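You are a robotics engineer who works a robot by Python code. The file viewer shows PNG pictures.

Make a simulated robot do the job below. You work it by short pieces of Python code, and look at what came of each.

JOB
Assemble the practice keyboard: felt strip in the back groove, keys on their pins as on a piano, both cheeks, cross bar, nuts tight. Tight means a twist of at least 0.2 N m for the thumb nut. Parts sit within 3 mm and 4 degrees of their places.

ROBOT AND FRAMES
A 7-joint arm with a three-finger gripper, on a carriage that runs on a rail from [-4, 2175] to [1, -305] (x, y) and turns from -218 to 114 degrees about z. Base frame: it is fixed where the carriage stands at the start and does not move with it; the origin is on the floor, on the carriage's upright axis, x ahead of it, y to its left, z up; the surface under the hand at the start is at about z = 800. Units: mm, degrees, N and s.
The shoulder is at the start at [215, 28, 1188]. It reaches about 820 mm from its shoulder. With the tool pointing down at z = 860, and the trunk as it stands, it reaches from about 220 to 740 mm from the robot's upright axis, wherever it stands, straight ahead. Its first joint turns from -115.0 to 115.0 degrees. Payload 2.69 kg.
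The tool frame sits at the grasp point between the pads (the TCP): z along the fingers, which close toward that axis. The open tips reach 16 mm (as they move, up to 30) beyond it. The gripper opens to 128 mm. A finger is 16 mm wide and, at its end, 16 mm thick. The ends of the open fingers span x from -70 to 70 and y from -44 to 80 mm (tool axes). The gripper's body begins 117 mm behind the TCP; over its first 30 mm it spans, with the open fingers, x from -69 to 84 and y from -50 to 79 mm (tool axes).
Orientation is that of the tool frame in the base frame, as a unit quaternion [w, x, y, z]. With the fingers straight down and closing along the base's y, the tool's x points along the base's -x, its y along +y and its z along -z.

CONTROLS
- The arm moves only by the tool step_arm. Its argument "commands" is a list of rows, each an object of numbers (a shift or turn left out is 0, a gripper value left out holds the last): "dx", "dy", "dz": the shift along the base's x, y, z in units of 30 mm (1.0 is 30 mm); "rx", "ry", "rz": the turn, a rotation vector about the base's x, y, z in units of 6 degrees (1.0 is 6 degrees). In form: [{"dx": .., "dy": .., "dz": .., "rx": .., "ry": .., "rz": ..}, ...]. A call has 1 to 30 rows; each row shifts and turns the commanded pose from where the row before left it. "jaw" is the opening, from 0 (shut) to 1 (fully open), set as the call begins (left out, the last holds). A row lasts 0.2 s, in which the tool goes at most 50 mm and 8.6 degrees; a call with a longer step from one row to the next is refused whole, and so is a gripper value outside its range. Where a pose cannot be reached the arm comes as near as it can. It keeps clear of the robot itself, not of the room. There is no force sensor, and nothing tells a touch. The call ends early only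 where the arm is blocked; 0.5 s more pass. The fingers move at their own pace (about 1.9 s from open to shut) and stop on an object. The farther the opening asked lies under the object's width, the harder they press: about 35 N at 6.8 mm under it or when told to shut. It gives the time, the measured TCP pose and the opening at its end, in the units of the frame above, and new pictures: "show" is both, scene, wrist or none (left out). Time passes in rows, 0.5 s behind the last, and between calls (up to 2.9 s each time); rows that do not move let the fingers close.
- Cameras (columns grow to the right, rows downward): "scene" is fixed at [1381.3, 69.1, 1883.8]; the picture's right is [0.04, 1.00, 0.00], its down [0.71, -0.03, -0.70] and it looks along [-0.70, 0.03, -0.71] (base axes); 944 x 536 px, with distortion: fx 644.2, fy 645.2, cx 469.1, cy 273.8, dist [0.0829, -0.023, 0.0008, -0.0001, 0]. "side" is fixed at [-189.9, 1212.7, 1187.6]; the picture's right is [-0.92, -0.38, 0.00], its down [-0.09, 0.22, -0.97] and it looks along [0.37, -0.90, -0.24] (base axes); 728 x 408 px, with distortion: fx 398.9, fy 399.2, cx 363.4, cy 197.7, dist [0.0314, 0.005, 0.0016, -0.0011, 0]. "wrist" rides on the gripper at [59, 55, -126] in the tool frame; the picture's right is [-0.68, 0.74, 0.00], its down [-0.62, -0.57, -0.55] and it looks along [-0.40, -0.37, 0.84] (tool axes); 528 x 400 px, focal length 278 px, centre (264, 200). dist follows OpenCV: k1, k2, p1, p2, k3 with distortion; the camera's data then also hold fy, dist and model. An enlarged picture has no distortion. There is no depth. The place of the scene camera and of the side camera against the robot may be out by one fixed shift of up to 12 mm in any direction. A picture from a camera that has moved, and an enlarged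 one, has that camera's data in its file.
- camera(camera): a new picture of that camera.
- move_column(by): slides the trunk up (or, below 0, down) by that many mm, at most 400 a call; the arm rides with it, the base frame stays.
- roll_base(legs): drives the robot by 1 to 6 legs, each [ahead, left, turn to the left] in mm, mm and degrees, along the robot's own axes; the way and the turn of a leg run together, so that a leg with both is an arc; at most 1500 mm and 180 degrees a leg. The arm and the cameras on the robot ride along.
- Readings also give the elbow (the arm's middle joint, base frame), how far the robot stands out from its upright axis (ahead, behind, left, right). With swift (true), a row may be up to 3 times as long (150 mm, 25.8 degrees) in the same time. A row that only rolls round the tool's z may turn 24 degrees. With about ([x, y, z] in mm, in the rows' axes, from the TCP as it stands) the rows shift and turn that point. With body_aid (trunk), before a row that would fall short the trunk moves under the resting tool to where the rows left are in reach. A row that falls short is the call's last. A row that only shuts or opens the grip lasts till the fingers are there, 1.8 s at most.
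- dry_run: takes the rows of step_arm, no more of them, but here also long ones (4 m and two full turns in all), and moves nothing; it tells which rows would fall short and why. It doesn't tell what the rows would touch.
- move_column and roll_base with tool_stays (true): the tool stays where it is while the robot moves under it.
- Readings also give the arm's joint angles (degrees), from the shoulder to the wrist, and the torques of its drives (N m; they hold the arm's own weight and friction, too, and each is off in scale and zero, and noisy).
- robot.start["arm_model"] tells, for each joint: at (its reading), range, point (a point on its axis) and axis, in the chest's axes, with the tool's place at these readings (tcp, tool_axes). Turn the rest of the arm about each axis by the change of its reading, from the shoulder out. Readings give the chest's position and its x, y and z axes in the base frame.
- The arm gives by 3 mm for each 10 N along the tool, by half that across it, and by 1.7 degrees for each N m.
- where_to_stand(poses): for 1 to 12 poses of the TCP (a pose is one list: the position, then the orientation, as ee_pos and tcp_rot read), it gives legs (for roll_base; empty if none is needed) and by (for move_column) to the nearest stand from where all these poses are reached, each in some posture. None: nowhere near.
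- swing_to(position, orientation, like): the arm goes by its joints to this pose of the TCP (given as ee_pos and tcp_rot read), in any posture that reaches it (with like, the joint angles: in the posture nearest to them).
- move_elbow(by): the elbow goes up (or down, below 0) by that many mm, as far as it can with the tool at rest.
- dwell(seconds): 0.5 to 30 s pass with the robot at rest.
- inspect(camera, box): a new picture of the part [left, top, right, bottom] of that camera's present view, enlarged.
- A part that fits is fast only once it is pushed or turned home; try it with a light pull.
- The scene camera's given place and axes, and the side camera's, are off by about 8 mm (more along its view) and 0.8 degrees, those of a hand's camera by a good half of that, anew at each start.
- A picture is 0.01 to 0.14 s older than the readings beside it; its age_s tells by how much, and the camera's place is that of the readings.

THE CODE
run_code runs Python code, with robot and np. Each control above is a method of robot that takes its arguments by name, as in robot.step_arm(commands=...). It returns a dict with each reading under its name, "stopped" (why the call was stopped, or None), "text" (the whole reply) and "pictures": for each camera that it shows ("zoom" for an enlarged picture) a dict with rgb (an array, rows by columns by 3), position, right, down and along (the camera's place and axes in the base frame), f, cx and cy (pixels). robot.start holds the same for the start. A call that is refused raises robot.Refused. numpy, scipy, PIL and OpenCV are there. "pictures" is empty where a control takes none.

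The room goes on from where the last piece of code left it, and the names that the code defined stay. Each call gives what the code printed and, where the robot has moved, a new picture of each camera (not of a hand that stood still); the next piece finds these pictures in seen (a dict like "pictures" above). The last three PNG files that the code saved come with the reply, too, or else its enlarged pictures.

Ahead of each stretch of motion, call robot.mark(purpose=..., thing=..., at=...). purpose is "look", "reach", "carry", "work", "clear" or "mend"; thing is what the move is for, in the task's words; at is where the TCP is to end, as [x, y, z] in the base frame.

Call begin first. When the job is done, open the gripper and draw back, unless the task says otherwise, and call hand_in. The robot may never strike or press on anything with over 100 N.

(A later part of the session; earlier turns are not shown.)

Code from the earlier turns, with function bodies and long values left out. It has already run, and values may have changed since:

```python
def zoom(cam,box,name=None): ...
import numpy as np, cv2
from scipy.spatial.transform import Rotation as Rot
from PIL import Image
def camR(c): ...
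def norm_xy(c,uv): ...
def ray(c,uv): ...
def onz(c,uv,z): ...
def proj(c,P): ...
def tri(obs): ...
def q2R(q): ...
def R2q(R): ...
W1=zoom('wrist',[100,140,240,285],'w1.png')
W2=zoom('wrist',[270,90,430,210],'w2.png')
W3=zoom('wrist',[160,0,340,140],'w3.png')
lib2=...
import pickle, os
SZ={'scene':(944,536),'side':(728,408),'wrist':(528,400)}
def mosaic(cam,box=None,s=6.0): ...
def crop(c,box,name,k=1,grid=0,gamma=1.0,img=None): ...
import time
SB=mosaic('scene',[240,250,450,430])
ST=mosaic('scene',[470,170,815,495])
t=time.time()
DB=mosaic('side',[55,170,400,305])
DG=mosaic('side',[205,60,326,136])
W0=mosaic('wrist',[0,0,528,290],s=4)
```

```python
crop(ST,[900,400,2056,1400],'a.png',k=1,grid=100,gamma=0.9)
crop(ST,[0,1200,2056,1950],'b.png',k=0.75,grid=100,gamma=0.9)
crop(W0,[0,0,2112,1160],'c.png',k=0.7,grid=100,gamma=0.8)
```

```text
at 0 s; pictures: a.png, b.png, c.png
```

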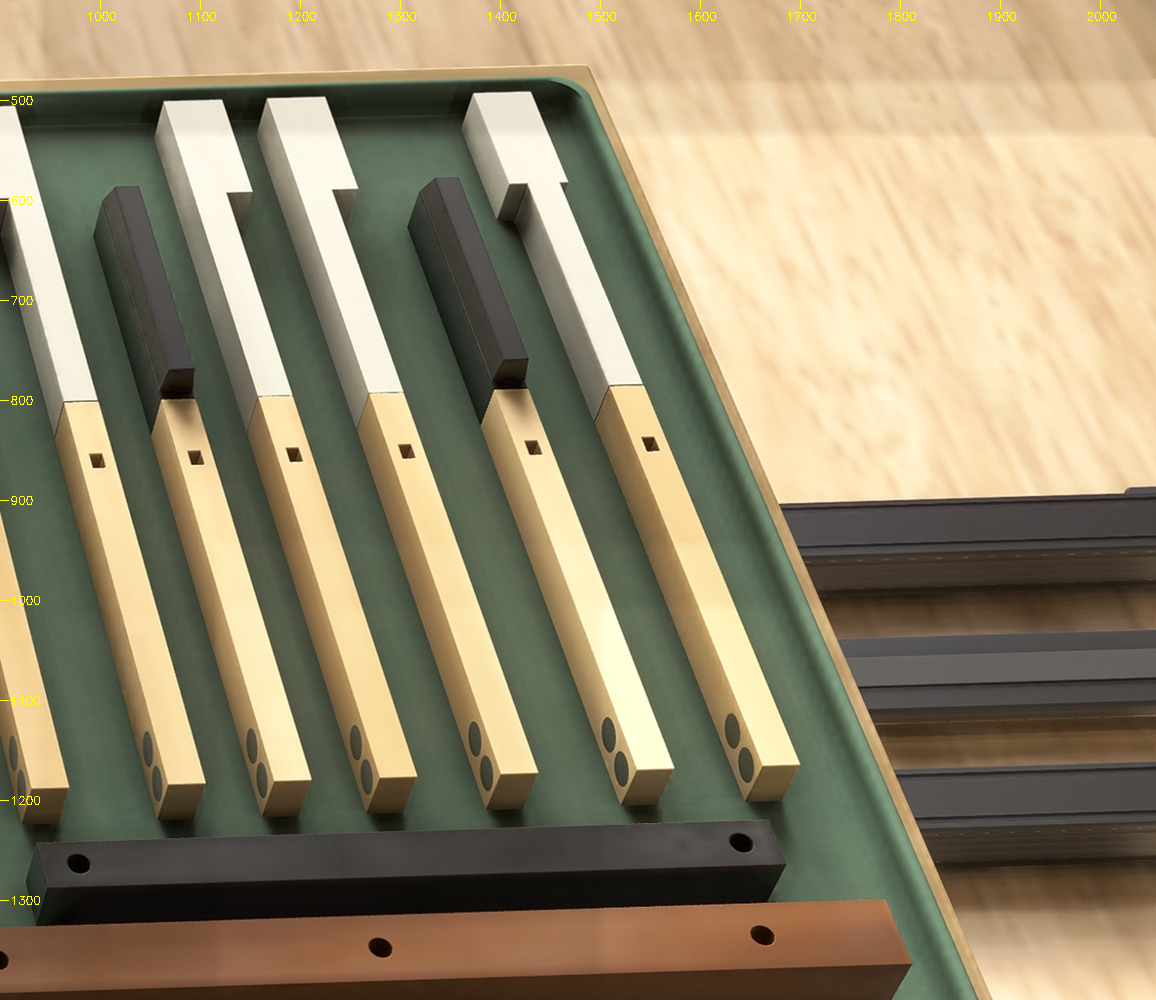

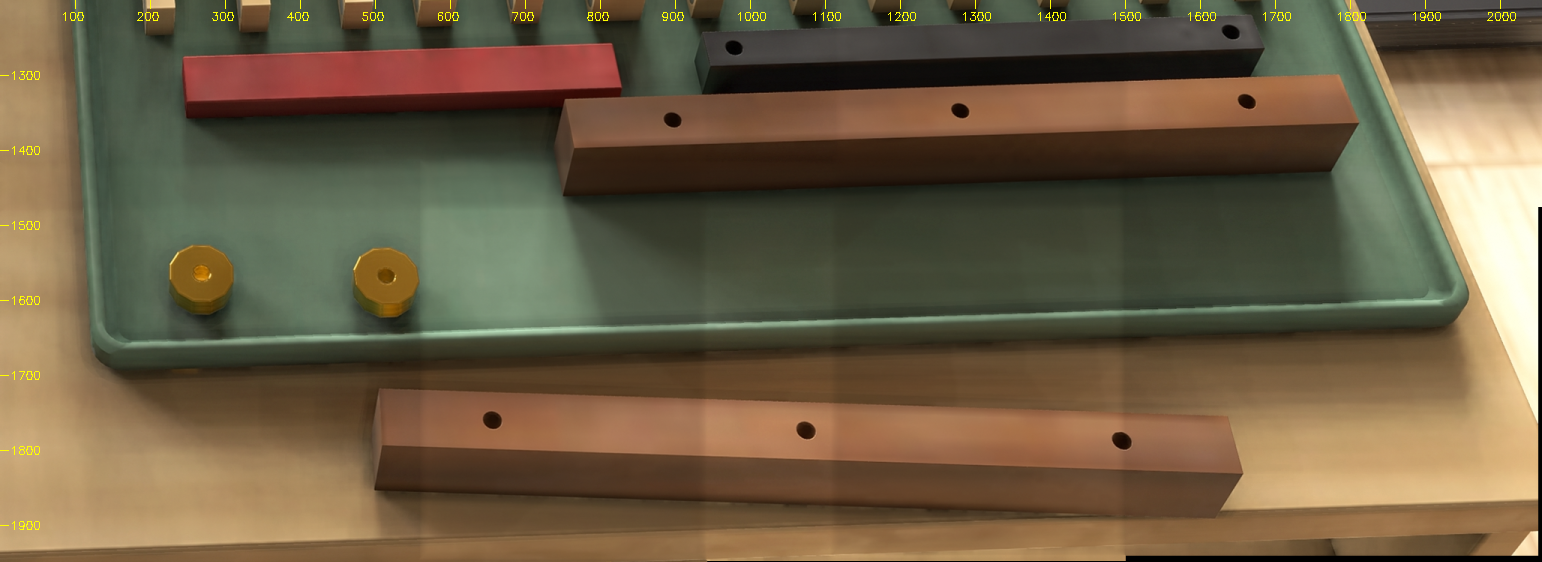

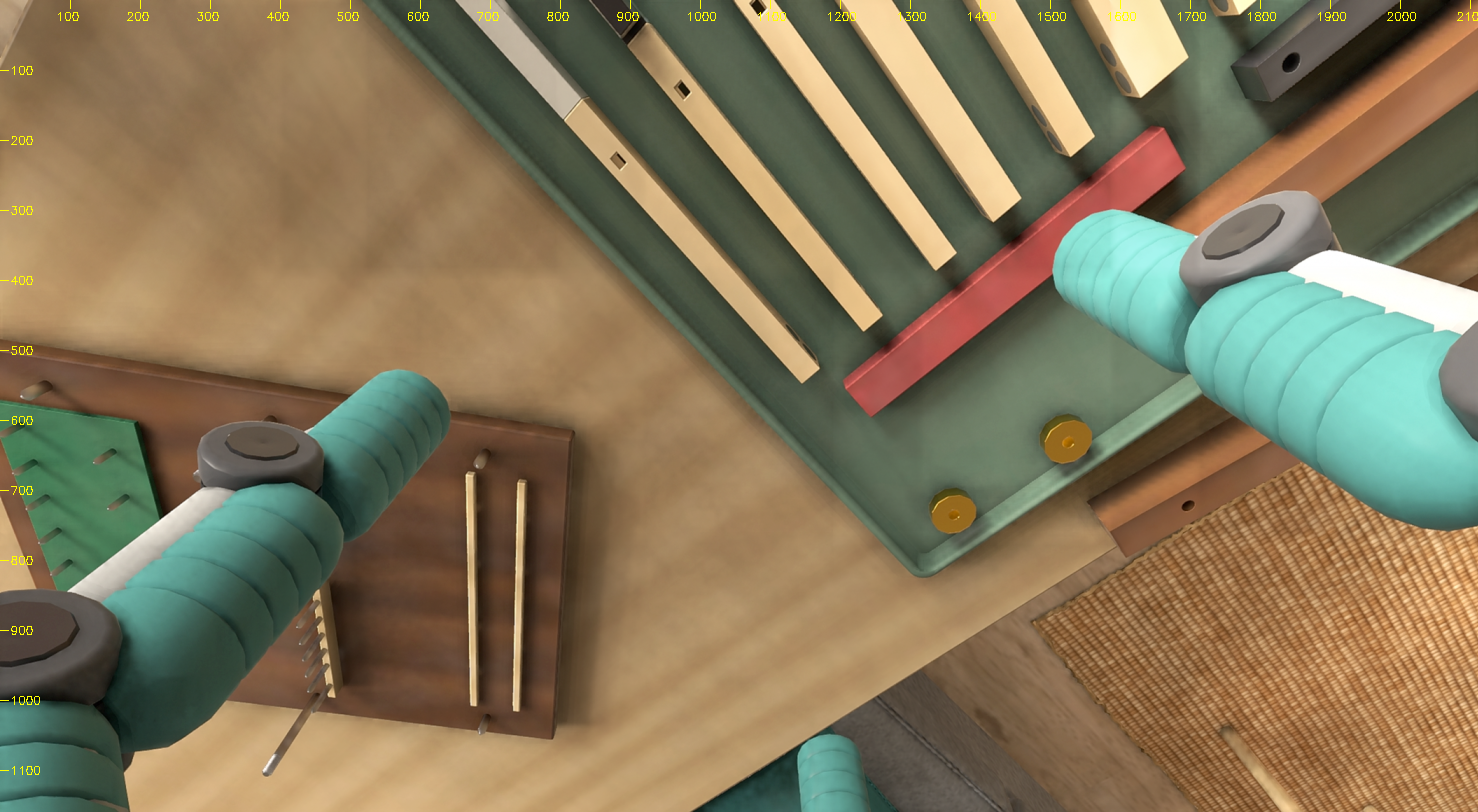

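```python
from scipy.optimize import least_squares
obs=[]  # (name, camkey, mosaic, uv)
def O(c,m,d,f=lambda u:u):
    for k,v in d.items(): obs.append((k,c,m,np.array(f(np.array(v,float)))))
d={}
for i,(a,b) in enumerate(zip([(615,135),(561,164),(506,194),(450,223),(394,254),(336,285),(278,317),(219,348)],[(620,165),(566,194),(511,224),(456,254),(400,285),(343,316),(285,347),(226,378)])): d[f'wt{i}']=np.add(a,(0,1.5));d[f'wb{i}']=b
for i,(a,b) in enumerate(zip([(662,216),(592,255),(497,308),(431,345),(363,381)],[(668,246),(598,286),(502,339),(437,375),(371,412)])): d[f'kt{i}']=np.add(a,(0,1.5));d[f'kb{i}']=b
for i,(a,b) in enumerate(zip([(853,332),(820,350),(784,372),(749,393),(714,412),(681,431),(648,451),(614,471),(581,490),(546,510),(511,530),(475,551),(428,579)],[(861,383),(828,402),(793,423),(757,444),(724,464),(692,483),(658,503),(625,523),(591,542),(558,562),(524,582),(489,602),(441,630)])): d[f'pt{i}']=np.add(a,(0,1.5));d[f'pb{i}']=b
d.update(sLt=(863,215),sLb=(884,351),sRt=(313,526),sRb=(357,661),dFLt=(698,136),dFLb=(703,167),dFRt=(179,419),dFRb=(189,450),dBLt=(1078,522),dBLb=(1081,552),dBRt=(533,863),dBRb=(541,894),cFLt=(671,77),cFRt=(81,393),cBLt=(1206,615),cBRt=(580,1022),cBLb=(1207,637),cBRb=(583,1046))
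O('scene',SB,d)
d=dict(sLt=(646,124),sLb=(652,351),sRt=(523,10),dFLt=(1019,271),dFLb=(1020,324),dFRt=(856,143),dBLt=(265,324),dBLb=(267,380),dBRt=(187,185),pt0=(583,217),pb0=(585,299),pt12=(489,119),cFLt=(1185,327),cFLb=(1185,365),cBLt=(114,406),cBLb=(117,446),cBRt=(45,237),cFRt=(977,176),wb0=(1053,291),kb0=(906,296))
for i,a in enumerate([(1052,244),(1032,229),(1012,214),(993,200),(975,186),(957,173),(939,160),(922,147)]): d[f'wt{i}']=a
for i,a in enumerate([(906,248),(881,228),(852,204),(833,189),(815,173)]): d[f'kt{i}']=a
O('side',DB,d,lambda u:u/2+[1350-.25,-.25])
d=dict(cBLt=(574,432),cBRt=(553,739),sRt=(267,771),h0=(618,160),h1=(682,89),h2=(758,6),n0=(953,514),n1=(1068,442),bar0=(1291,62),cB0=(1188,505))
for i,(a,b) in enumerate([((802,383),(820,368)),((865,331),(882,316)),((936,270),(956,254)),((994,222),(1021,199)),((1071,157),(1094,137)),((1141,97),(1188,58))]): d[f'ta{i}']=a; d[f'tb{i}']=b
O('wrist',W0,d,lambda u:(u+.5)/0.7-.5)
d=dict(n0=(269,1564),n1=(515,1568),bar0=(978,1263),bar1=(1641,1243),cA0=(896,1360),cA1=(1280,1347),cA2=(1662,1335),cB0=(656,1760),cB1=(1074,1774),cB2=(1495,1787))
for i,a in enumerate([(186,884),(304,880),(432,877),(531,873),(644,870),(757,867),(870,864),(996,861),(1095,858),(1194,855),(1306,851),(1433,847),(1550,844)]): d[f'h{i}']=a
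for i,(a,b) in enumerate([((195,1211),(233,1210)),((321,1208),(360,1207)),((460,1203),(497,1202)),((561,1200),(609,1199)),((688,1196),(725,1195)),((793,1193),(862,1191)),((930,1189),(968,1188)),((1068,1184),(1105,1183)),((1174,1181),(1211,1180)),((1279,1177),(1317,1176)),((1401,1174),(1438,1173)),((1536,1170),(1574,1169)),((1662,1166),(1700,1165))]): d[f'ta{i}']=a; d[f'tb{i}']=b
O('scene',ST,d)
d=dict(n0=(1002,219),n1=(903,251),bar1=(405,499),bar0=(818,342),cA2=(349,438),cA1=(598,352),cA0=(803,281),cB2=(324,350),cB1=(560,283),cB0=(756,227))
for i,a in zip(range(12,0,-1),[(678,591),(768,548),(858,506),(932,472),(993,445),(1048,418),(1114,386),(1170,361),(1223,336),(1270,313),(1313,294),(1362,271)]): d[f'h{i}']=a
O('side',DB,d)
names=sorted({o[0] for o in obs})
import re
def zgroup(n):
    g=re.sub(r'\d+','',n)
    return {'ta':'h','tb':'h','sLt':'st','sRt':'st','sLb':'top','sRb':'top','dFLb':'top','dFRb':'top','dBLb':'top','dBRb':'top','dFLt':'dt','dFRt':'dt','dBLt':'dt','dBRt':'dt','cFLt':'top','cFRt':'top','cBLt':'top','cBRt':'top','cFLb':'tab','cBLb':'tab','cBRb':'tab','kt':'wt','kb':'wb'}.get(g,g)
groups=sorted({zgroup(n) for n in names})
def corr(m,x):
    c=dict(m); R=Rot.from_rotvec(np.radians(x[3:])).as_matrix()@camR(m)
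    c['position']=np.array(m['position'])+x[:3]; c['right'],c['down'],c['along']=R.T; return c
CI={'scene':0,'side':6,'wrist':12}
z0={g:840. for g in groups}; z0.update(st=900,pt=865,cA=860,cB=860)
x0=np.r_[np.zeros(18),[z0[g] for g in groups],np.concatenate([onz(*[(o[2],o[3]) for o in obs if o[0]==n][0],z0[zgroup(n)])[:2] for n in names])]
ng=len(groups)
def pts(x): return {n:np.r_[x[18+ng+2*i:18+ng+2*i+2],x[18+groups.index(zgroup(n))]] for i,n in enumerate(names)}
def res(x):
    p=pts(x); r=[]; cs={}
    for n,c,m,uv in obs:
        if id(m) not in cs:
            cc=corr(m,x[CI[c]:CI[c]+6]); cs[id(m)]=(camR(cc),cc['position'])
        R,t=cs[id(m)]; q=(p[n]-t)@R; r+=list(q[:2]/q[2]*m['f']+[m['cx'],m['cy']]-uv)
    return np.r_[r,x[:18]/np.array([8]*3+[.8]*3+[8]*3+[.8]*3+[4]*3+[.4]*3)]
s=least_squares(res,x0,loss='soft_l1',x_scale='jac',max_nfev=25); x=s.x; p=pts(x)
print(x[:18].reshape(3,6)); print(dict(zip(groups,np.round(x[18:18+ng],1)))); print('rms',np.sqrt(np.mean(s.fun[:-18]**2)))
dv=p['sLb']-p['sRb']+p['dFLb']-p['dFRb']+p['dBLb']-p['dBRb']; psi=np.degrees(np.arctan2(-dv[0],dv[1])); o=(p['sLb']+p['sRb'])/2; print(psi,o)
Rb=Rot.from_euler('z',psi,degrees=True).as_matrix()
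for n in names:
    if n[0] in 'wkpsd' or n[:2] in('cF',) or n[:3] in ('cBL','cBR'): print(n,(p[n]-o)@Rb,end='; ')
print()
for n in names:
    if not(n[0] in 'wkpsd' or n[:2] in('cF',) or n[:3] in ('cBL','cBR')): print(n,p[n],end='; ')
X_pt=x.copy()
```

```text
[[ 0.37 -0.36 -1.62 -0.03 -0.03  0.01]
 [-6.95 25.38  3.8   0.23 -0.52 -0.34]
 [-4.6   1.8  11.76  0.09  0.45  0.02]]
{'bar': np.float64(844.1), 'cA': np.float64(859.0), 'cB': np.float64(850.4), 'dt': np.float64(846.8), 'h': np.float64(842.3), 'n': np.float64(835.5), 'pb': np.float64(842.3), 'pt': np.float64(868.8), 'st': np.float64(901.5), 'tab': np.float64(823.6), 'top': np.float64(829.3), 'wb': np.float64(833.6), 'wt': np.float64(848.9)}
rms 0.9609211629277546
37.79240484176029 [ 511.25 -158.63  829.32]
cBLb [172.   119.77  -5.75]; cBLt [168.98 123.55   0.  ]; cBRb [ 171.96 -126.97   -5.75]; cBRt [ 167.37 -124.42    0.  ]; cFLb [-158.76  155.53   -5.75]; cFLt [-168.93  125.68    0.  ]; cFRt [-168.76 -123.2     0.  ]; dBLb [119.52 106.42   0.  ]; dBLt [120.1  105.86  17.51]; dBRb [ 119.3  -108.89    0.  ]; dBRt [ 119.37 -108.79   17.51]; dFLb [-119.92  108.36    0.  ]; dFLt [-119.19  108.23   17.51]; dFRb [-119.65 -106.51    0.  ]; dFRt [-119.17 -106.45   17.51]; kb0 [-90.51  74.5    4.25]; kb1 [-90.12  44.08   4.25]; kb2 [-90.25   3.76   4.25]; kb3 [-90.3  -22.99   4.25]; kb4 [-90.16 -49.79   4.25]; kt0 [-90.64  74.32  19.61]; kt1 [-90.36  44.27  19.61]; kt2 [-90.29   4.53  19.61]; kt3 [-90.16 -22.52  19.61]; kt4 [-90.7  -49.49  19.61]; pb0 [17.21 87.01 12.94]; pb1 [16.89 73.14 12.94]; pb10 [ 17.18 -50.77  12.94]; pb11 [ 16.94 -64.23  12.94]; pb12 [ 16.84 -82.62  12.94]; pb2 [17.03 58.27 12.94]; pb3 [16.95 43.27 12.94]; pb4 [17.15 29.47 12.94]; pb5 [17.2  16.31 12.94]; pb6 [17.18  2.49 12.94]; pb7 [ 17.39 -10.93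  12.94]; pb8 [ 17.   -24.27  12.94]; pb9 [ 17.2  -37.45  12.94]; pt0 [17.18 86.7  39.5 ]; pt1 [16.67 73.2  39.5 ]; pt10 [ 16.74 -50.68  39.5 ]; pt11 [ 16.76 -64.45  39.5 ]; pt12 [ 16.95 -82.35  39.5 ]; pt2 [17.07 57.96 39.5 ]; pt3 [17.31 43.39 39.5 ]; pt4 [16.79 29.46 39.5 ]; pt5 [16.71 16.17 39.5 ]; pt6 [17.01  2.77 39.5 ]; pt7 [ 17.09 -10.77  39.5 ]; pt8 [ 17.01 -23.7   39.5 ]; pt9 [ 16.88 -37.25  39.5 ]; sLb [  0.02 107.51   0.  ]; sLt [  0.15 106.55  72.18]; sRb [  -0.02 -107.51    0.  ]; sRt [  -0.67 -107.94   72.18]; wb0 [-137.46   83.39    4.25]; wb1 [-137.61   59.83    4.25]; wb2 [-137.5    36.06    4.25]; wb3 [-137.38   12.63    4.25]; wb4 [-137.07  -10.98    4.25]; wb5 [-137.    -34.52    4.25]; wb6 [-137.16  -57.98    4.25]; wb7 [-137.55  -81.36    4.25]; wt0 [-137.19   83.52   19.61]; wt1 [-137.24   60.11   19.61]; wt2 [-137.11   36.5    19.61]; wt3 [-137.45   13.15   19.61]; wt4 [-137.26  -10.26   19.61]; wt5 [-137.35  -33.92   19.61]; wt6 [-137.04  -57.45   19.61]; wt7 [-137.28  -80.71   19.61]; 
bar0 [662.04 413.15 844.1 ]; bar1 [662.55 628.6  844.1 ]; cA0 [707.28 374.83 858.95]; cA1 [707.35 495.38 858.95]; cA2 [707.66 615.59 858.95]; cB0 [834.55 281.21 850.39]; cB1 [844.2  400.07 850.39]; cB2 [852.61 520.1  850.39]; h0 [490.05 169.87 842.3 ]; h1 [490.09 211.63 842.3 ]; h10 [490.52 567.61 842.3 ]; h11 [490.48 613.06 842.3 ]; h12 [490.6  654.77 842.3 ]; h2 [490.49 256.47 842.3 ]; h3 [490.04 292.37 842.3 ]; h4 [489.97 332.26 842.3 ]; h5 [490.23 372.35 842.3 ]; h6 [490.45 412.38 842.3 ]; h7 [490.52 457.06 842.3 ]; h8 [490.25 492.31 842.3 ]; h9 [490.54 527.47 842.3 ]; n0 [757.18 176.21 835.48]; n1 [761.63 251.01 835.48]; ta0 [630.08 163.05 842.3 ]; ta1 [630.61 204.83 842.3 ]; ta10 [631.1  560.19 842.3 ]; ta11 [631.25 605.04 842.3 ]; ta12 [631.29 647.   842.3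 ]; ta2 [630.38 249.8  842.3 ]; ta3 [630.68 283.04 842.3 ]; ta4 [630.83 324.61 842.3 ]; ta5 [630.74 359.53 842.3 ]; ta6 [630.97 404.26 842.3 ]; ta7 [630.77 449.9  842.3 ]; ta8 [630.94 484.94 842.3 ]; ta9 [630.71 519.8  842.3 ]; tb0 [630.19 175.47 842.3 ]; tb1 [630.6 216.7 842.3]; tb10 [631.18 572.46 842.3 ]; tb11 [631.35 617.66 842.3 ]; tb12 [631.39 659.64 842.3 ]; tb2 [630.66 261.63 842.3 ]; tb3 [630.83 298.36 842.3 ]; tb4 [630.79 336.61 842.3 ]; tb5 [631.05 381.69 842.3 ]; tb6 [631.06 416.78 842.3 ]; tb7 [630.85 462.12 842.3 ]; tb8 [631.03 497.17 842.3 ]; tb9 [630.8  532.38 842.3 ];
at 0 s; pictures: none, as the robot has not moved
```

```python
lib3='''
from scipy.ndimage import map_coordinates, gaussian_filter1d
def rv(v): return cv2.Rodrigues(np.radians(np.array(v,float)))[0]
def Rz(a):
    a=np.radians(a);c,s=np.cos(a),np.sin(a); return np.array([[c,-s,0],[s,c,0],[0,0,1.]])
def TT(R,p):
    T=np.eye(4);T[:3,:3]=R;T[:3,3]=p;return T
def pose6(x): return TT(Rz(x[5])@rv([x[3],x[4],0]),x[:3])
def to6(T):
    R=T[:3,:3]; yaw=np.degrees(np.arctan2(R[1,0],R[0,0]))
    for _ in range(4):
        r=np.degrees(cv2.Rodrigues(Rz(-yaw)@R)[0].ravel()); yaw+=r[2]
    return np.r_[T[:3,3],r[0],r[1],yaw]
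def ap(T,p): return np.asarray(p,float)@T[:3,:3].T+T[:3,3]
inv=np.linalg.inv
P={};PR={}
def par(n,v,s):
    P[n]=float(v);PR[n]=(float(v),float(s))
SIX=['x','y','z','a','b','c']
def par6(n,v,s):
    for k,a,b in zip(SIX,v,s): par(n+'.'+k,a,b)
def g6(P,n): return np.array([P[n+'.'+k] for k in SIX])
class Rec(dict):
    def __init__(s,d): super().__init__(d); s.used=set()
    def __getitem__(s,k): s.used.add(k); return super().__getitem__(k)
class Sh:
    # E rows: a(3) b(3) radius weight ; B: boxes (lo,hi)
    def __init__(s): s.E=[];s.B=[]
    def e(s,a,b,w=1,r=0): s.E.append([*a,*b,r,w])
    def poly(s,pts,z,w=1,skip=()):
        for i in range(len(pts)):
            if i not in skip: s.e((*pts[i],z),(*pts[(i+1)%len(pts)],z),w)
    def prism(s,pts,z0,z1,wb=.4,wt=1,wv=.7):
        s.poly(pts,z1,wt)
        if wb: s.poly(pts,z0,wb)
        for q in pts: s.e((*q,z0),(*q,z1),wv)
    def box(s,x0,x1,y0,y1,z0,z1,**k):
        s.prism([(x0,y0),(x1,y0),(x1,y1),(x0,y1)],z0,z1,**k); s.occ(x0,x1,y0,y1,z0,z1)
    def occ(s,x0,x1,y0,y1,z0,z1): s.B.append([x0,y0,z0,x1,y1,z1])
    def cyl(s,x,y,z0,z1,r,w=1,zo=None):
        s.e((x,y,z0),(x,y,z1),w,r); s.e((x,y,z0),(x,y,z1),w,-r)
        q=r*.85; s.occ(x-q,x+q,y-q,y+q,z0,z1 if zo is None else zo)
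    def ring(s,x,y,z,r,n=12,w=1,ph=0):
        s.poly([(x+r*np.cos(ph+2*np.pi*i/n),y+r*np.sin(ph+2*np.pi*i/n)) for i in range(n)],z,w)
def sh_board(P):
    s=Sh(); s.box(-P['bL'],P['bL'],-P['bW'],P['bW'],-P['bT'],0,wb=.15,wt=.25,wv=.1)
    for sg in(1,-1):
        s.cyl(0,sg*P['sv'],3,P['sh']-3,P['sr'],zo=P['sh'])
        for su in(1,-1): s.cyl(su*P['du'],sg*P['sv'],1,12,P['dr'],zo=17)
    for i in range(8): s.cyl(P['wu'],P['v0']+P['pitch']*(3.5-i),5,16,P['pr'],zo=19)
    for j,i in enumerate((1,3,6,8,10)): s.cyl(P['ku'],P['pv%d'%i],5,16,P['pr'],zo=19)
    for i in range(13): s.cyl(P['pu'],P['pv%d'%i],14,36,P['pr'],zo=39)
    s.box(P['pu']-P['rw'],P['pu']+P['rw'],-P['rl'],P['rl'],0,P['rh'],wb=.4,wt=.6,wv=.4)
    s.box(P['f0'],P['f1'],-P['fl'],P['fl'],0,P['fh'],wb=.2,wt=.6,wv=.1)
    for g in('g0','g1'): s.box(P[g]-P['gw'],P[g]+P['gw'],-P['gl'],P['gl'],0,P['gh'],wb=.6,wt=.6,wv=.3)
    return s
BLACK=(1,4,6,8,11)
NOTCH={0:(1,1),2:(0,1),3:(1,1),5:(0,0),7:(0,1),9:(1,0),10:(1,0),12:(1,1)}  # (+v side, -v side)
def sh_key(P,i):
    # origin: balance hole, bottom of key; +x to the tail
    s=Sh(); H=P['kH']; T=P['kT']
    if i in BLACK:
        w=P['bw']/2; F=P['bF']
        s.box(F,T,-w,w,0,H); a,b,t,h=P['bF2'],P['bE'],P['btw']/2,P['bH']
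        s.poly([(a,-t),(b,-t),(b,t),(a,t)],h,.6); s.occ(F+2,b,-t-.6,t+.6,H,h)
    else:
        w=P['kw%d'%i]/2; F=P['kF']; N=P['kN']; hw=P['hw']/2; nl,nr=NOTCH[i]
        if nl and nr: o=P['ko%d'%i]
        elif nl: o=hw-w
        elif nr: o=w-hw
        else: o=0;w=hw
        pts=[(T,-w),(T,w)]
        if nl: pts+=[(N,w),(N,o+hw)]
        pts+=[(F,o+hw),(F,o-hw)]
        if nr: pts+=[(N,o-hw),(N,-w)]
        s.prism(pts,0,H); s.occ(N,T,-w,w,0,H); s.occ(F,N,o-hw,o+hw,0,H)
        s.e((P['kC'],-w,H),(P['kC'],w,H),.5)
    a,b=P['khu']/2,P['khv']/2; s.poly([(-a,-b),(a,-b),(a,b),(-a,b)],H,.7)
    return s
def sh_felt(P):
    s=Sh(); s.box(-P['eW']/2,P['eW']/2,-P['eL']/2,P['eL']/2,0,P['eH'],wb=.5,wt=.7,wv=.4); return s
def sh_bar(P):
    s=Sh(); s.box(-P['aW']/2,P['aW']/2,-P['aL']/2,P['aL']/2,0,P['aH'])
    for g in(1,-1): s.ring(0,g*P['sv'],P['aH'],P['ar'],w=.6)
    return s
def sh_cheek(P):
    s=Sh(); s.box(-P['cL']/2,P['cL']/2,-P['cW']/2,P['cW']/2,0,P['cH'])
    for g in(1,0,-1): s.ring(g*P['du'],0,P['cH'],P['cr'],w=.6)
    return s
def sh_nut(P):
    s=Sh(); s.ring(0,0,P['nH'],P['nR'],w=.6); s.ring(0,0,0,P['nR'],w=.3); s.ring(0,0,P['nH'],P['nr'],w=.3)
    for a,b in((.96,.25),(.7,.7),(.25,.96)): s.occ(-a*P['nR'],a*P['nR'],-b*P['nR'],b*P['nR'],0,P['nH'])
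    return s
def tipz(P,w):
    R=w/2+8; L=P['fL']; return P['fz']+np.sqrt(L*L-(R-P['fR0'])**2)-np.sqrt(L*L-(72-P['fR0'])**2)
def sh_finger(P,w):
    # one finger, at +y of the tool
    s=Sh(); R=w/2+8+P['fdr']; z=tipz(P,w)
    s.cyl(0,R,z-22,z-3,P['fr']); s.occ(-8.5,8.5,R-8.5,R+8.5,z-22,z-1); s.B=s.B[1:]
    s.B[0]=[-7,R-7,z-22,7,R+7,z-1]
    s.occ(-11,11,R-9,R+17,z-85,z-22)
    for k in range(4):
        r=R+4+(P['fR0']+4-R-4)*(k+.5)/4; zz=z-75+(-112-(z-75))*(k+.5)/4; s.occ(-12,12,r-17,r+17,zz-12,zz+12)
    return s
def sh_body(P):
    s=Sh(); s.occ(-56,56,-56,56,-330,-114); return s
def shape(P,n):
    if n=='board': return sh_board(P)
    if n=='felt': return sh_felt(P)
    if n=='bar': return sh_bar(P)
    if n[0]=='k': return sh_key(P,int(n[1:]))
    if n[0]=='c': return sh_cheek(P)
    if n[0]=='n': return sh_nut(P)
def handT(P,st):
    x=g6(P,'H'+st['id']); T=st['T']; return TT(rv(x[3:])@T[:3,:3],T[:3,3]+x[:3])
def camT(P,v):
    m=v['m']
    if v['cam']=='wrist':
        x=g6(P,'wrist'); return handT(P,v['st'])@TT(rv(x[3:])@MOUNT[:3,:3],MOUNT[:3,3]+x[:3])
    x=g6(P,v['cam']); return TT(rv(x[3:])@camR(m),m['position']+x[:3])
def objT(P,st,n):
    fr,pn=st['obj'][n]; T=pose6(g6(P,pn))
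    if fr=='world': return T
    if fr=='tool': return handT(P,st)@T
    return objT(P,st,fr)@T
def items(P,v,only=None):
    st=v['st']; out={}
    for n in st['obj']:
        if only is None or n in only: out[n]=(shape(P,n),objT(P,st,n))
    if only is None or any(o[0]=='F' for o in only):
        H=handT(P,st); f=sh_finger(P,st['w']+P['W'+st['id']])
        for k in range(3): out['F%d'%k]=(f,H@TT(Rz(120*k),[0,0,0]))
        if only is None and v['cam']!='wrist': out['body']=(sh_body(P),H)
    return out
def epts(sh,T,C,idx,t):
    E=np.array(sh.E)[idx]; a=ap(T,E[:,:3]); b=ap(T,E[:,3:6]); p=a+(b-a)*t[:,None]; r=E[:,6]
    if np.any(r!=0):
        ax=(b-a)/np.linalg.norm(b-a,axis=1)[:,None]; d=p-C[:3,3]; d=d-ax*(d*ax).sum(1)[:,None]; D=np.linalg.norm(d,axis=1); d/=D[:,None]
        k=(r/D); p=p+np.cross(ax,d)*(r*np.sqrt(1-np.minimum(k*k,.9)))[:,None]-d*(r*k)[:,None]
    return p
def pj(m,C,p):
    q=(p-C[:3,3])@C[:3,:3]; return q[:,:2]/np.maximum(q[:,2:],1e-3)*m['f']+[m['cx'],m['cy']],q[:,2]
def visible(its,C,p,eps=.25):
    vis=np.ones(len(p),bool)
    for n,(sh,T) in its.items():
        if not sh.B: continue
        Ti=inv(T); a=ap(Ti,p); d=ap(Ti,C[:3,3])-a; d=np.where(np.abs(d)<1e-9,1e-9,d)
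        for B in np.array(sh.B):
            t0=(B[:3]+eps-a)/d; t1=(B[3:]-eps-a)/d
            lo=np.minimum(t0,t1).max(1); hi=np.maximum(t0,t1).min(1)
            vis&=~((hi>np.maximum(lo,0))&(lo<1))
    return vis
def samples(P,v,names=None,step=7):
    m=v['m']; C=camT(P,v); its=items(P,v); Hh,Ww=m['rgb'].shape[:2]; out={}
    for n,(sh,T) in its.items():
        if not sh.E or (names is not None and n not in names): continue
        ne=len(sh.E); ii=np.arange(ne); (a,za),(b,zb)=pj(m,C,epts(sh,T,C,ii,np.zeros(ne))),pj(m,C,epts(sh,T,C,ii,np.ones(ne)))
        L=np.linalg.norm(a-b,axis=1); cnt=np.clip((L/step).astype(int),1,60); cnt[(za<5)|(zb<5)]=60
        idx=np.repeat(ii,cnt); t=np.concatenate([(np.arange(c)+.5)/c for c in cnt])
        p=epts(sh,T,C,idx,t); uv,z=pj(m,C,p); uv2,_=pj(m,C,epts(sh,T,C,idx,t+1e-3))
        ok=(z>10)&(uv[:,0]>12)&(uv[:,1]>12)&(uv[:,0]<Ww-12)&(uv[:,1]<Hh-12)&(np.array(sh.E)[idx,7]>0)
        if ok.any(): ok[ok]=visible(its,C,p[ok])
        if 'mask' in v and ok.any(): ok[ok]=~v['mask'][uv[ok,1].astype(int),uv[ok,0].astype(int)]
        if not ok.any(): continue
        tg=(uv2-uv)[ok]; tg/=np.linalg.norm(tg,axis=1)[:,None]+1e-12
        out[n]=dict(idx=idx[ok],t=t[ok],uv=uv[ok],tg=tg,w=np.array(sh.E)[idx[ok],7],z=z[ok])
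    return out
def detect(P,v,rad,names=None):
    m=v['m']; S=samples(P,v,names if names is not None else v.get('use')); img=m['rgb']
    out={}
    for n,s in S.items():
        tg=s['tg']; nr=np.c_[-tg[:,1],tg[:,0]]; ks=np.arange(-rad-3,rad+3.01,.5); js=np.array([-2,-1,0,1,2.])
        G=s['uv'][:,None,None,:]+ks[None,:,None,None]*nr[:,None,None,:]+js[None,None,:,None]*tg[:,None,None,:]
        G=G.reshape(len(tg),-1,2).astype(np.float32)
        pr=cv2.remap(img,G[...,0],G[...,1],cv2.INTER_LINEAR).astype(np.float32).reshape(len(tg),len(ks),5,3).mean(2)
        g=np.linalg.norm(gaussian_filter1d(pr,1.6,axis=1,order=1)*2,axis=2)/1.73
        pk=np.zeros_like(g); pk[:,1:-1]=np.where((g[:,1:-1]>=g[:,:-2])&(g[:,1:-1]>g[:,2:]),g[:,1:-1],0); pk[:,np.abs(ks)>rad]=0
        sc=np.sqrt(pk)*np.exp(-.5*(ks/(rad*.7))**2); j=sc.argmax(1).clip(1,len(ks)-2); r=np.arange(len(j))
        a,b,c=g[r,j-1],g[r,j],g[r,j+1]; off=ks[j]+.5*np.clip(.5*(a-c)/np.minimum(a-2*b+c,-1e-6),-1,1)
        st_=pk[r,j]; ok=st_>1.5
        if not ok.any(): continue
        cnt=np.bincount(s['idx'][ok],minlength=s['idx'].max()+1)[s['idx']]
        w=s['w']*np.minimum(1,st_/7)
        out[n]=dict(idx=s['idx'][ok],t=s['t'][ok],tar=(s['uv']+nr*off[:,None])[ok],nr=nr[ok],w=(w/np.sqrt(.5**2+cnt*.3**2))[ok],off=off[ok])
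    v['det']=out
def vres(P,v,only=None):
    C=camT(P,v); det=v['det']; names=[n for n in det if only is None or n in only]; its=items(P,v,names); r={}
    for n in names:
        d=det[n]; uv,_=pj(v['m'],C,epts(*its[n],C,d['idx'],d['t'])); r[n]=((uv-d['tar'])*d['nr']).sum(1)
    return r
def pres(P,v):
    C=camT(P,v); r=[]
    for fn,uv,sg in v.get('pts',[]): r+=list((pj(v['m'],C,np.array([fn(P,v['st'])]))[0][0]-uv)/sg)
    return np.array(r)
def solve(views,free,rads=(6,4,3,2.5),inner=2,verbose=True,edges=True,extra=None):
    free=[k for k in P if (free(k) if callable(free) else any(k==f or k.startswith(f+'.') for f in free))]; ix={k:i for i,k in enumerate(free)}; N=len(free)
    for rad in rads:
        for v in views:
            if edges: detect(P,v,rad)
            else: v['det']={}
        blocks=[]
        def lin(fn):
            Q=Rec(P); r=fn(Q); ks=[k for k in Q.used if k in ix]; J=np.zeros((len(r),len(ks)))
            for j,k in enumerate(ks):
                Q2=dict(P); Q2[k]+=1e-3; J[:,j]=(fn(Q2)-r)/1e-3
            return r,J,np.array([ix[k] for k in ks],int)
        for v in views:
            for n in v['det']: blocks.append((*lin(lambda Q:vres(Q,v,[n])[n]),v['det'][n]['w'],max(.7,rad/4)))
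            if v.get('pts'): r,J,ii=lin(lambda Q:pres(Q,v)); blocks.append((r,J,ii,np.ones(len(r)),3.))
        if extra: r,J,ii=lin(extra); blocks.append((r,J,ii,np.ones(len(r)),1e3))
        dx=np.zeros(N); sg=np.array([PR[k][1] for k in free]); d0=np.array([P[k]-PR[k][0] for k in free])
        for it in range(6):
            A=np.diag(1/sg**2); b=-d0/sg**2
            for r,J,ii,w,c in blocks:
                if not len(ii): continue
                e=r+J@dx[ii]; W=w*w/(1+(e/(c*(3 if it==0 else 1)))**2); A[np.ix_(ii,ii)]+=J.T@(J*W[:,None]); b[ii]-=J.T@(W*r)
            dx=np.linalg.solve(A,b)
        for k in free: P[k]+=dx[ix[k]]
    sd=dict(zip(free,np.sqrt(np.diag(inv(A)))))
    if verbose and edges:
        for v in views:
            r=vres(P,v)
            if r: a=np.concatenate(list(r.values())); print(v['cam'],v['st']['id'],len(a),'med|r| %.2f'%np.median(np.abs(a)),end='; ')
        print()
    return sd
def overlay(v,name,box=None,k=1,gamma=.8,names=None):
    m=v['m']; Hh,Ww=m['rgb'].shape[:2]
    if box is None: box=[0,0,Ww,Hh]
    box=[max(0,int(b)) for b in box]
    im=crop(m,box,None,k=k,gamma=gamma,grid=100 if k<2 else 50)
    for n,s in samples(P,v,names,step=5).items():
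        for u in ((s['uv']-box[:2]+.5)*k-.5): cv2.circle(im,(int(round(u[0]*16)),int(round(u[1]*16))),12,(255,0,255),-1,cv2.LINE_AA,4)
    if name: Image.fromarray(im).save(name)
    return im
def show(pref,sd=None):
    for n in pref:
        if n+'.x' in P: print(n,np.round(g6(P,n),2),'' if not sd or n+'.x' not in sd else np.round([sd.get(n+'.'+k,0) for k in SIX],2))
        else: print(n,'%.2f'%P[n],'' if not sd or n not in sd else '(%.2f)'%sd[n],end='; ')
'''
open('lib3.py','w').write(lib3); exec(lib3)
T0=TT(q2R(robot.start['tcp_rot']),robot.start['ee_pos'])
MOUNT=inv(T0)@TT(camR(W0),W0['position']); print(MOUNT)
# initial shape values from the point fit
cs=corr(ST,X_pt[:6]); cd=corr(DB,X_pt[6:12]); zk=842.3
for n,uv in dict(k2F=(339,522+0),k2F2=(398,521),k2N=(351,614),k2N2=(378,613),k2C=(407,418+400),k0N=(137,620),k0N2=(148,620),k3F=(443,519),k3F2=(501,518),k3N=(457,611),k3N2=(467,611),k3N3=(508,609),k3N4=(516,609),k12F=(1374,493),k12F2=(1431,492),k12N=(1411,584),k12N2=(1428,583),k12N3=(1460,583),k12N4=(1468,582),k0F=(132,528)).items(): print(n,onz(cs,uv,zk),end='; ')
print()
for n,a,b in [('k12 tail top',(1700,1165),(391,541)),('k12 front top',(1431,492),(1061,680)),('k11 blk rear top',(1428,758),(821,532)),('k11 blk front top',(1358,577),(1022,566)),('cA corner',(1811,1364),(227,471)),('cA bot',(1773,1428),(241,557)),('bar corner',(1685,1264),(363,508)),('felt',(816,1258),(912,334)),('cB',(1657,1831),(214,375))]:
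    print(n,*tri([(cs,a),(cd,b)]))
for n,uv,z in [('felt',(244,1276),834),('felt',(816,1258),834),('felt',(828,1316),834),('felt',(247,1335),834),('bar',(939,1243),844),('bar',(1669,1220),844),('bar',(1685,1264),844),('cA',(753,1333),859),('cA',(1785,1300),859),('cA',(1811,1364),859)]: print(n,onz(cs,uv,z))
cb=corr(SB,X_pt[:6])
for n,uv,z in [('gfelt',(179,372),3),('gfelt',(626,131),3),('gfelt',(738,246),3),('gfelt',(286,500),3),('rail',(408,646),13),('rail',(873,371),13),('rail',(880,377),13),('g0',(560,842),4),('g0',(1032,548),4),('g0',(1039,555),4),('g1',(610,903),4),('g1',(1084,602),4),('g1',(1091,609),4)]: print(n,(onz(cb,uv,829.3+z)-o)@Rb)
```

```text
[[  -0.68   -0.61   -0.4    60.5 ]
 [   0.74   -0.57   -0.37   54.5 ]
 [  -0.     -0.55    0.84 -124.7 ]
 [   0.      0.      0.      1.  ]]
k2F [309.58 242.59 842.3 ]; k2F2 [309.93 265.31 842.3 ]; k2N [359.32 242.06 842.3 ]; k2N2 [359.2  252.25 842.3 ]; k2C [462.19 251.46 842.3 ]; k0N [359.29 161.6  842.3 ]; k0N2 [359.45 165.71 842.3 ]; k3F [309.51 282.72 842.3 ]; k3F2 [309.85 305.08 842.3 ]; k3N [359.33 282.01 842.3 ]; k3N2 [359.48 285.76 842.3 ]; k3N3 [359.04 301.29 842.3 ]; k3N4 [359.16 304.29 842.3 ]; k12F [309.41 644.57 842.3 ]; k12F2 [309.73 666.78 842.3 ]; k12N [359.36 644.21 842.3 ]; k12N2 [359.09 650.8  842.3 ]; k12N3 [359.57 662.89 842.3 ]; k12N4 [359.16 666.07 842.3 ]; k0F [309.72 162.89 842.3 ]; 
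k12 tail top [631.48 658.95 842.8 ] [0.4802631521643682, 0.4802631521644497]
k12 front top [311.63 665.59 844.25] [0.1216728753601582, 0.12167287536049472]
k11 blk rear top [459.51 616.94 855.43] [0.26898262344793783, 0.2689826234477022]
k11 blk front top [367.76 617.46 856.05] [0.7509027256300645, 0.750902725629744]
cA corner [719.71 658.1  858.71] [0.30283859797234214, 0.3028385979722346]
cA bot [719.79 658.25 822.78] [0.018896378795863165, 0.01889637879585406]
bar corner [670.78 640.27 843.56] [0.27373043111804957, 0.2737304311183396]
felt [651.21 364.23 834.26] [0.2044765059034253, 0.20447650590348346]
cB [867.67 562.13 850.11] [0.10157011414471234, 0.1015701141447905]
felt [650.53 177.65 834.  ]
felt [650.86 364.17 834.  ]
felt [673.4  363.81 834.  ]
felt [673.25 176.7  834.  ]
bar [653.58 402.17 844.  ]
bar [653.98 640.99 844.  ]
bar [671.23 640.26 844.  ]
cA [695.67 332.16 859.  ]
cA [696.25 658.74 859.  ]
cA [720.05 658.21 859.  ]
gfelt [-152.11  -92.53    2.98]
gfelt [-152.61   95.37    2.98]
gfelt [-75.08  94.8    2.98]
gfelt [-74.86 -92.25   2.98]
rail [ 15.62 -94.45  12.98]
rail [15.21 93.54 12.98]
rail [19.12 93.82 12.98]
g0 [108.9  -94.74   3.98]
g0 [109.68  92.97   3.98]
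g0 [113.68  92.99   3.98]
g1 [138.97 -94.84   3.98]
g1 [139.78  92.59   3.98]
g1 [143.69  92.61   3.98]
at 0 s; pictures: none, as the robot has not moved
```

```python
P.clear();PR.clear()
par6('scene',[0]*6,[12]*3+[.8]*3); par6('side',[0]*6,[14]*3+[.8]*3); par6('wrist',[0]*6,[4]*3+[.5]*3)
for k,v in zip(SIX,X_pt[:6]): P['scene.'+k]=v
for k,v in zip(SIX,X_pt[6:12]): P['side.'+k]=v
# wrist correction into tool axes
for k,v in zip(SIX,np.r_[T0[:3,:3].T@X_pt[12:15],T0[:3,:3].T@X_pt[15:18]]): P['wrist.'+k]=v
for n,v in dict(bL=169,bW=124.7,bT=15,sv=107.6,sh=72,sr=3,du=119.8,dr=3,wu=-137.3,v0=1,ku=-90.3,pu=17,pr=2,rw=2,rl=94,rh=13,f0=-152.3,f1=-75,fl=93.8,fh=3,g0=111.3,g1=141.4,gw=2,gl=93.8,gh=4,
  kH=20,kT=140.5,kF=-180.7,kN=-131,kC=-28,hw=22.4,bw=12.3,bF=-129,bF2=-122.5,bE=-30.7,btw=9.5,bH=33,khu=5.5,khv=4.6,eW=22.6,eL=187,eH=12,aW=17.3,aL=238.8,aH=21.5,ar=3.5,cL=326.3,cW=24,cH=36,cr=3.5,nH=13,nR=12.7,nr=3).items(): par(n,v,1.5)
par('pitch',23.46,.1)
for i in range(13): par('pv%d'%i,((p['pt%d'%i]+p['pb%d'%i])/2-o)@Rb[:,1],1)
for i in NOTCH: par('kw%d'%i,np.linalg.norm(p['ta%d'%i]-p['tb%d'%i]),1)
par('ko0',3,2);par('ko3',0,2);par('ko12',-1.5,2); P['ko0']=2.5
par('fz',16,.5);par('fL',65,5);par('fR0',31,4);par('fr',8,.3);par('fdr',0,.3)
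FLAT=[30,30,30,.003,.003,10]
par6('board',[*o,0,0,psi],FLAT)
obj={'board':('world','board')}
for i in range(13):
    h=p['h%d'%i]; t_=(p['ta%d'%i]+p['tb%d'%i])/2
    par6('k%d_0'%i,[h[0],h[1],h[2]-20,0,0,np.degrees(np.arctan2(t_[1]-h[1],t_[0]-h[0]))],FLAT); obj['k%d'%i]=('world','k%d_0'%i)
par6('felt_0',[662,270.6,822.3,0,0,0],FLAT); par6('bar_0',[662.3,520.9,822.5,0,0,0],FLAT)
par6('cA_0',[707.5,495.3,822.7,0,0,90],FLAT); par6('cB_0',[843.8,400.5,814.3,0,0,85.7],FLAT)
par6('n0_0',[757.2,176.2,822.5,0,0,0],FLAT); par6('n1_0',[761.6,251,822.5,0,0,0],FLAT)
for n in ('felt','bar','cA','cB','n0','n1'): obj[n]=('world',n+'_0')
ST_={}
def newstate(id,rd,obj,sp=.7,sr=.15):
    st=dict(id=id,T=TT(q2R(rd['tcp_rot']),rd['ee_pos']),w=rd['grip_width'],obj=dict(obj),rd={k:v for k,v in rd.items() if k!='pictures'})
    par6('H'+id,[0]*6,[sp]*3+[sr]*3); par('W'+id,0,.5); ST_[id]=st; return st
s0=newstate('0',robot.start,obj)
NOF=lambda st:[n for n in st['obj']]
V0=[dict(cam=m['cam'],m=m,st=s0) for m in (SB,ST,DB,DG,W0)]
for v in V0: v['use']=NOF(s0)
def samez(Q):
    return np.array([(Q[n+'_0.z']-Q['k5_0.z'])/.02 for n in ['k%d'%i for i in range(13)]+['felt','bar','cA','n0','n1']]+[(Q['cB_0.z']-Q['board.z']+Q['bT'])/.3])
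t=time.time()
sd=solve(V0,lambda k:True,rads=(6,4,3),extra=samez); print(time.time()-t)
show(['scene','side','wrist','board','H0'],sd)
show([k for k in P if '.' not in k],sd)
overlay(V0[0],'a.png'); overlay(V0[1],'b.png',[0,0,1900,1950],k=.7); overlay(V0[3],'c.png',k=1.5)
```

```text
scene 0 1410 med|r| 0.37; scene 0 4369 med|r| 0.14; side 0 3582 med|r| 0.24; wrist 0 1590 med|r| 0.24; 
4.562202215194702
scene [ 0.39  7.83 -1.19 -0.5  -0.41  0.29] [3.8  5.45 3.5  0.02 0.03 0.3 ]
side [-5.27 21.83 -3.4   0.15 -0.52 -0.24] [5.98 5.31 3.26 0.01 0.01 0.3 ]
wrist [ 1.65 -1.   -2.99  0.04  0.07 -0.06] [3.25 3.24 3.23 0.15 0.15 0.31]
board [ 517.13 -164.33  822.96    0.      0.     37.55] [4.08 3.37 3.32 0.   0.   0.3 ]
H0 [-0.05 -0.03  0.09  0.    0.01  0.01] [0.7  0.7  0.7  0.14 0.14 0.15]
bL 169.05 (0.49); bW 123.76 (0.43); bT 15.78 (0.37); sv 107.40 (0.19); sh 72.00 (1.50); sr 2.91 (0.06); du 119.93 (0.22); dr 2.94 (0.05); wu -137.90 (0.26); v0 0.01 (0.07); ku -90.95 (0.20); pu 17.05 (0.12); pr 1.74 (0.02); rw 2.31 (0.14); rl 93.79 (0.24); rh 13.16 (0.28); f0 -152.80 (0.39); f1 -75.33 (0.29); fl 94.11 (0.23); fh 3.68 (0.29); g0 111.68 (0.24); g1 141.61 (0.29); gw 2.13 (0.07); gl 93.70 (0.20); gh 4.79 (0.23); kH 19.85 (0.09); kT 139.72 (0.26); kF -179.59 (0.33); kN -130.05 (0.25); kC -27.51 (0.14); hw 22.43 (0.06); bw 12.39 (0.05); bF -128.23 (0.27); bF2 -123.01 (0.29); bE -31.47 (0.15); btw 8.78 (0.14); bH 31.79 (0.12); khu 6.58 (0.12); khv 4.59 (0.08); eW 23.16 (0.18); eL 186.43 (0.36); eH 12.51 (0.15); aW 17.39 (0.11); aL 238.57 (0.44); aH 21.79 (0.11); ar 3.77 (0.06); cL 325.62 (0.58); cW 23.80 (0.09); cH 36.76 (0.12); cr 3.71 (0.04); nH 13.78 (0.13); nR 13.51 (0.05); nr 3.41 (0.12); pitch 23.48 (0.04); pv0 87.15 (0.21); pv1 73.77 (0.16); pv2 58.64 (0.17); pv3 43.56 (0.13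); pv4 30.06 (0.16); pv5 16.70 (0.15); pv6 3.33 (0.10); pv7 -10.11 (0.12); pv8 -23.50 (0.11); pv9 -36.95 (0.13); pv10 -50.31 (0.12); pv11 -63.73 (0.15); pv12 -82.19 (0.18); kw0 12.40 (0.10); kw2 12.42 (0.09); kw3 15.71 (0.09); kw5 22.16 (1.00); kw7 12.30 (0.12); kw9 12.39 (0.13); kw10 12.41 (0.12); kw12 12.36 (0.13); ko0 1.84 (0.18); ko3 0.02 (0.14); ko12 -1.88 (0.16); fz 16.00 (0.50); fL 65.00 (5.00); fR0 31.00 (4.00); fr 8.00 (0.30); fdr 0.00 (0.30); W0 0.00 (0.50);
at 0 s; pictures: a.png, b.png, c.png
```

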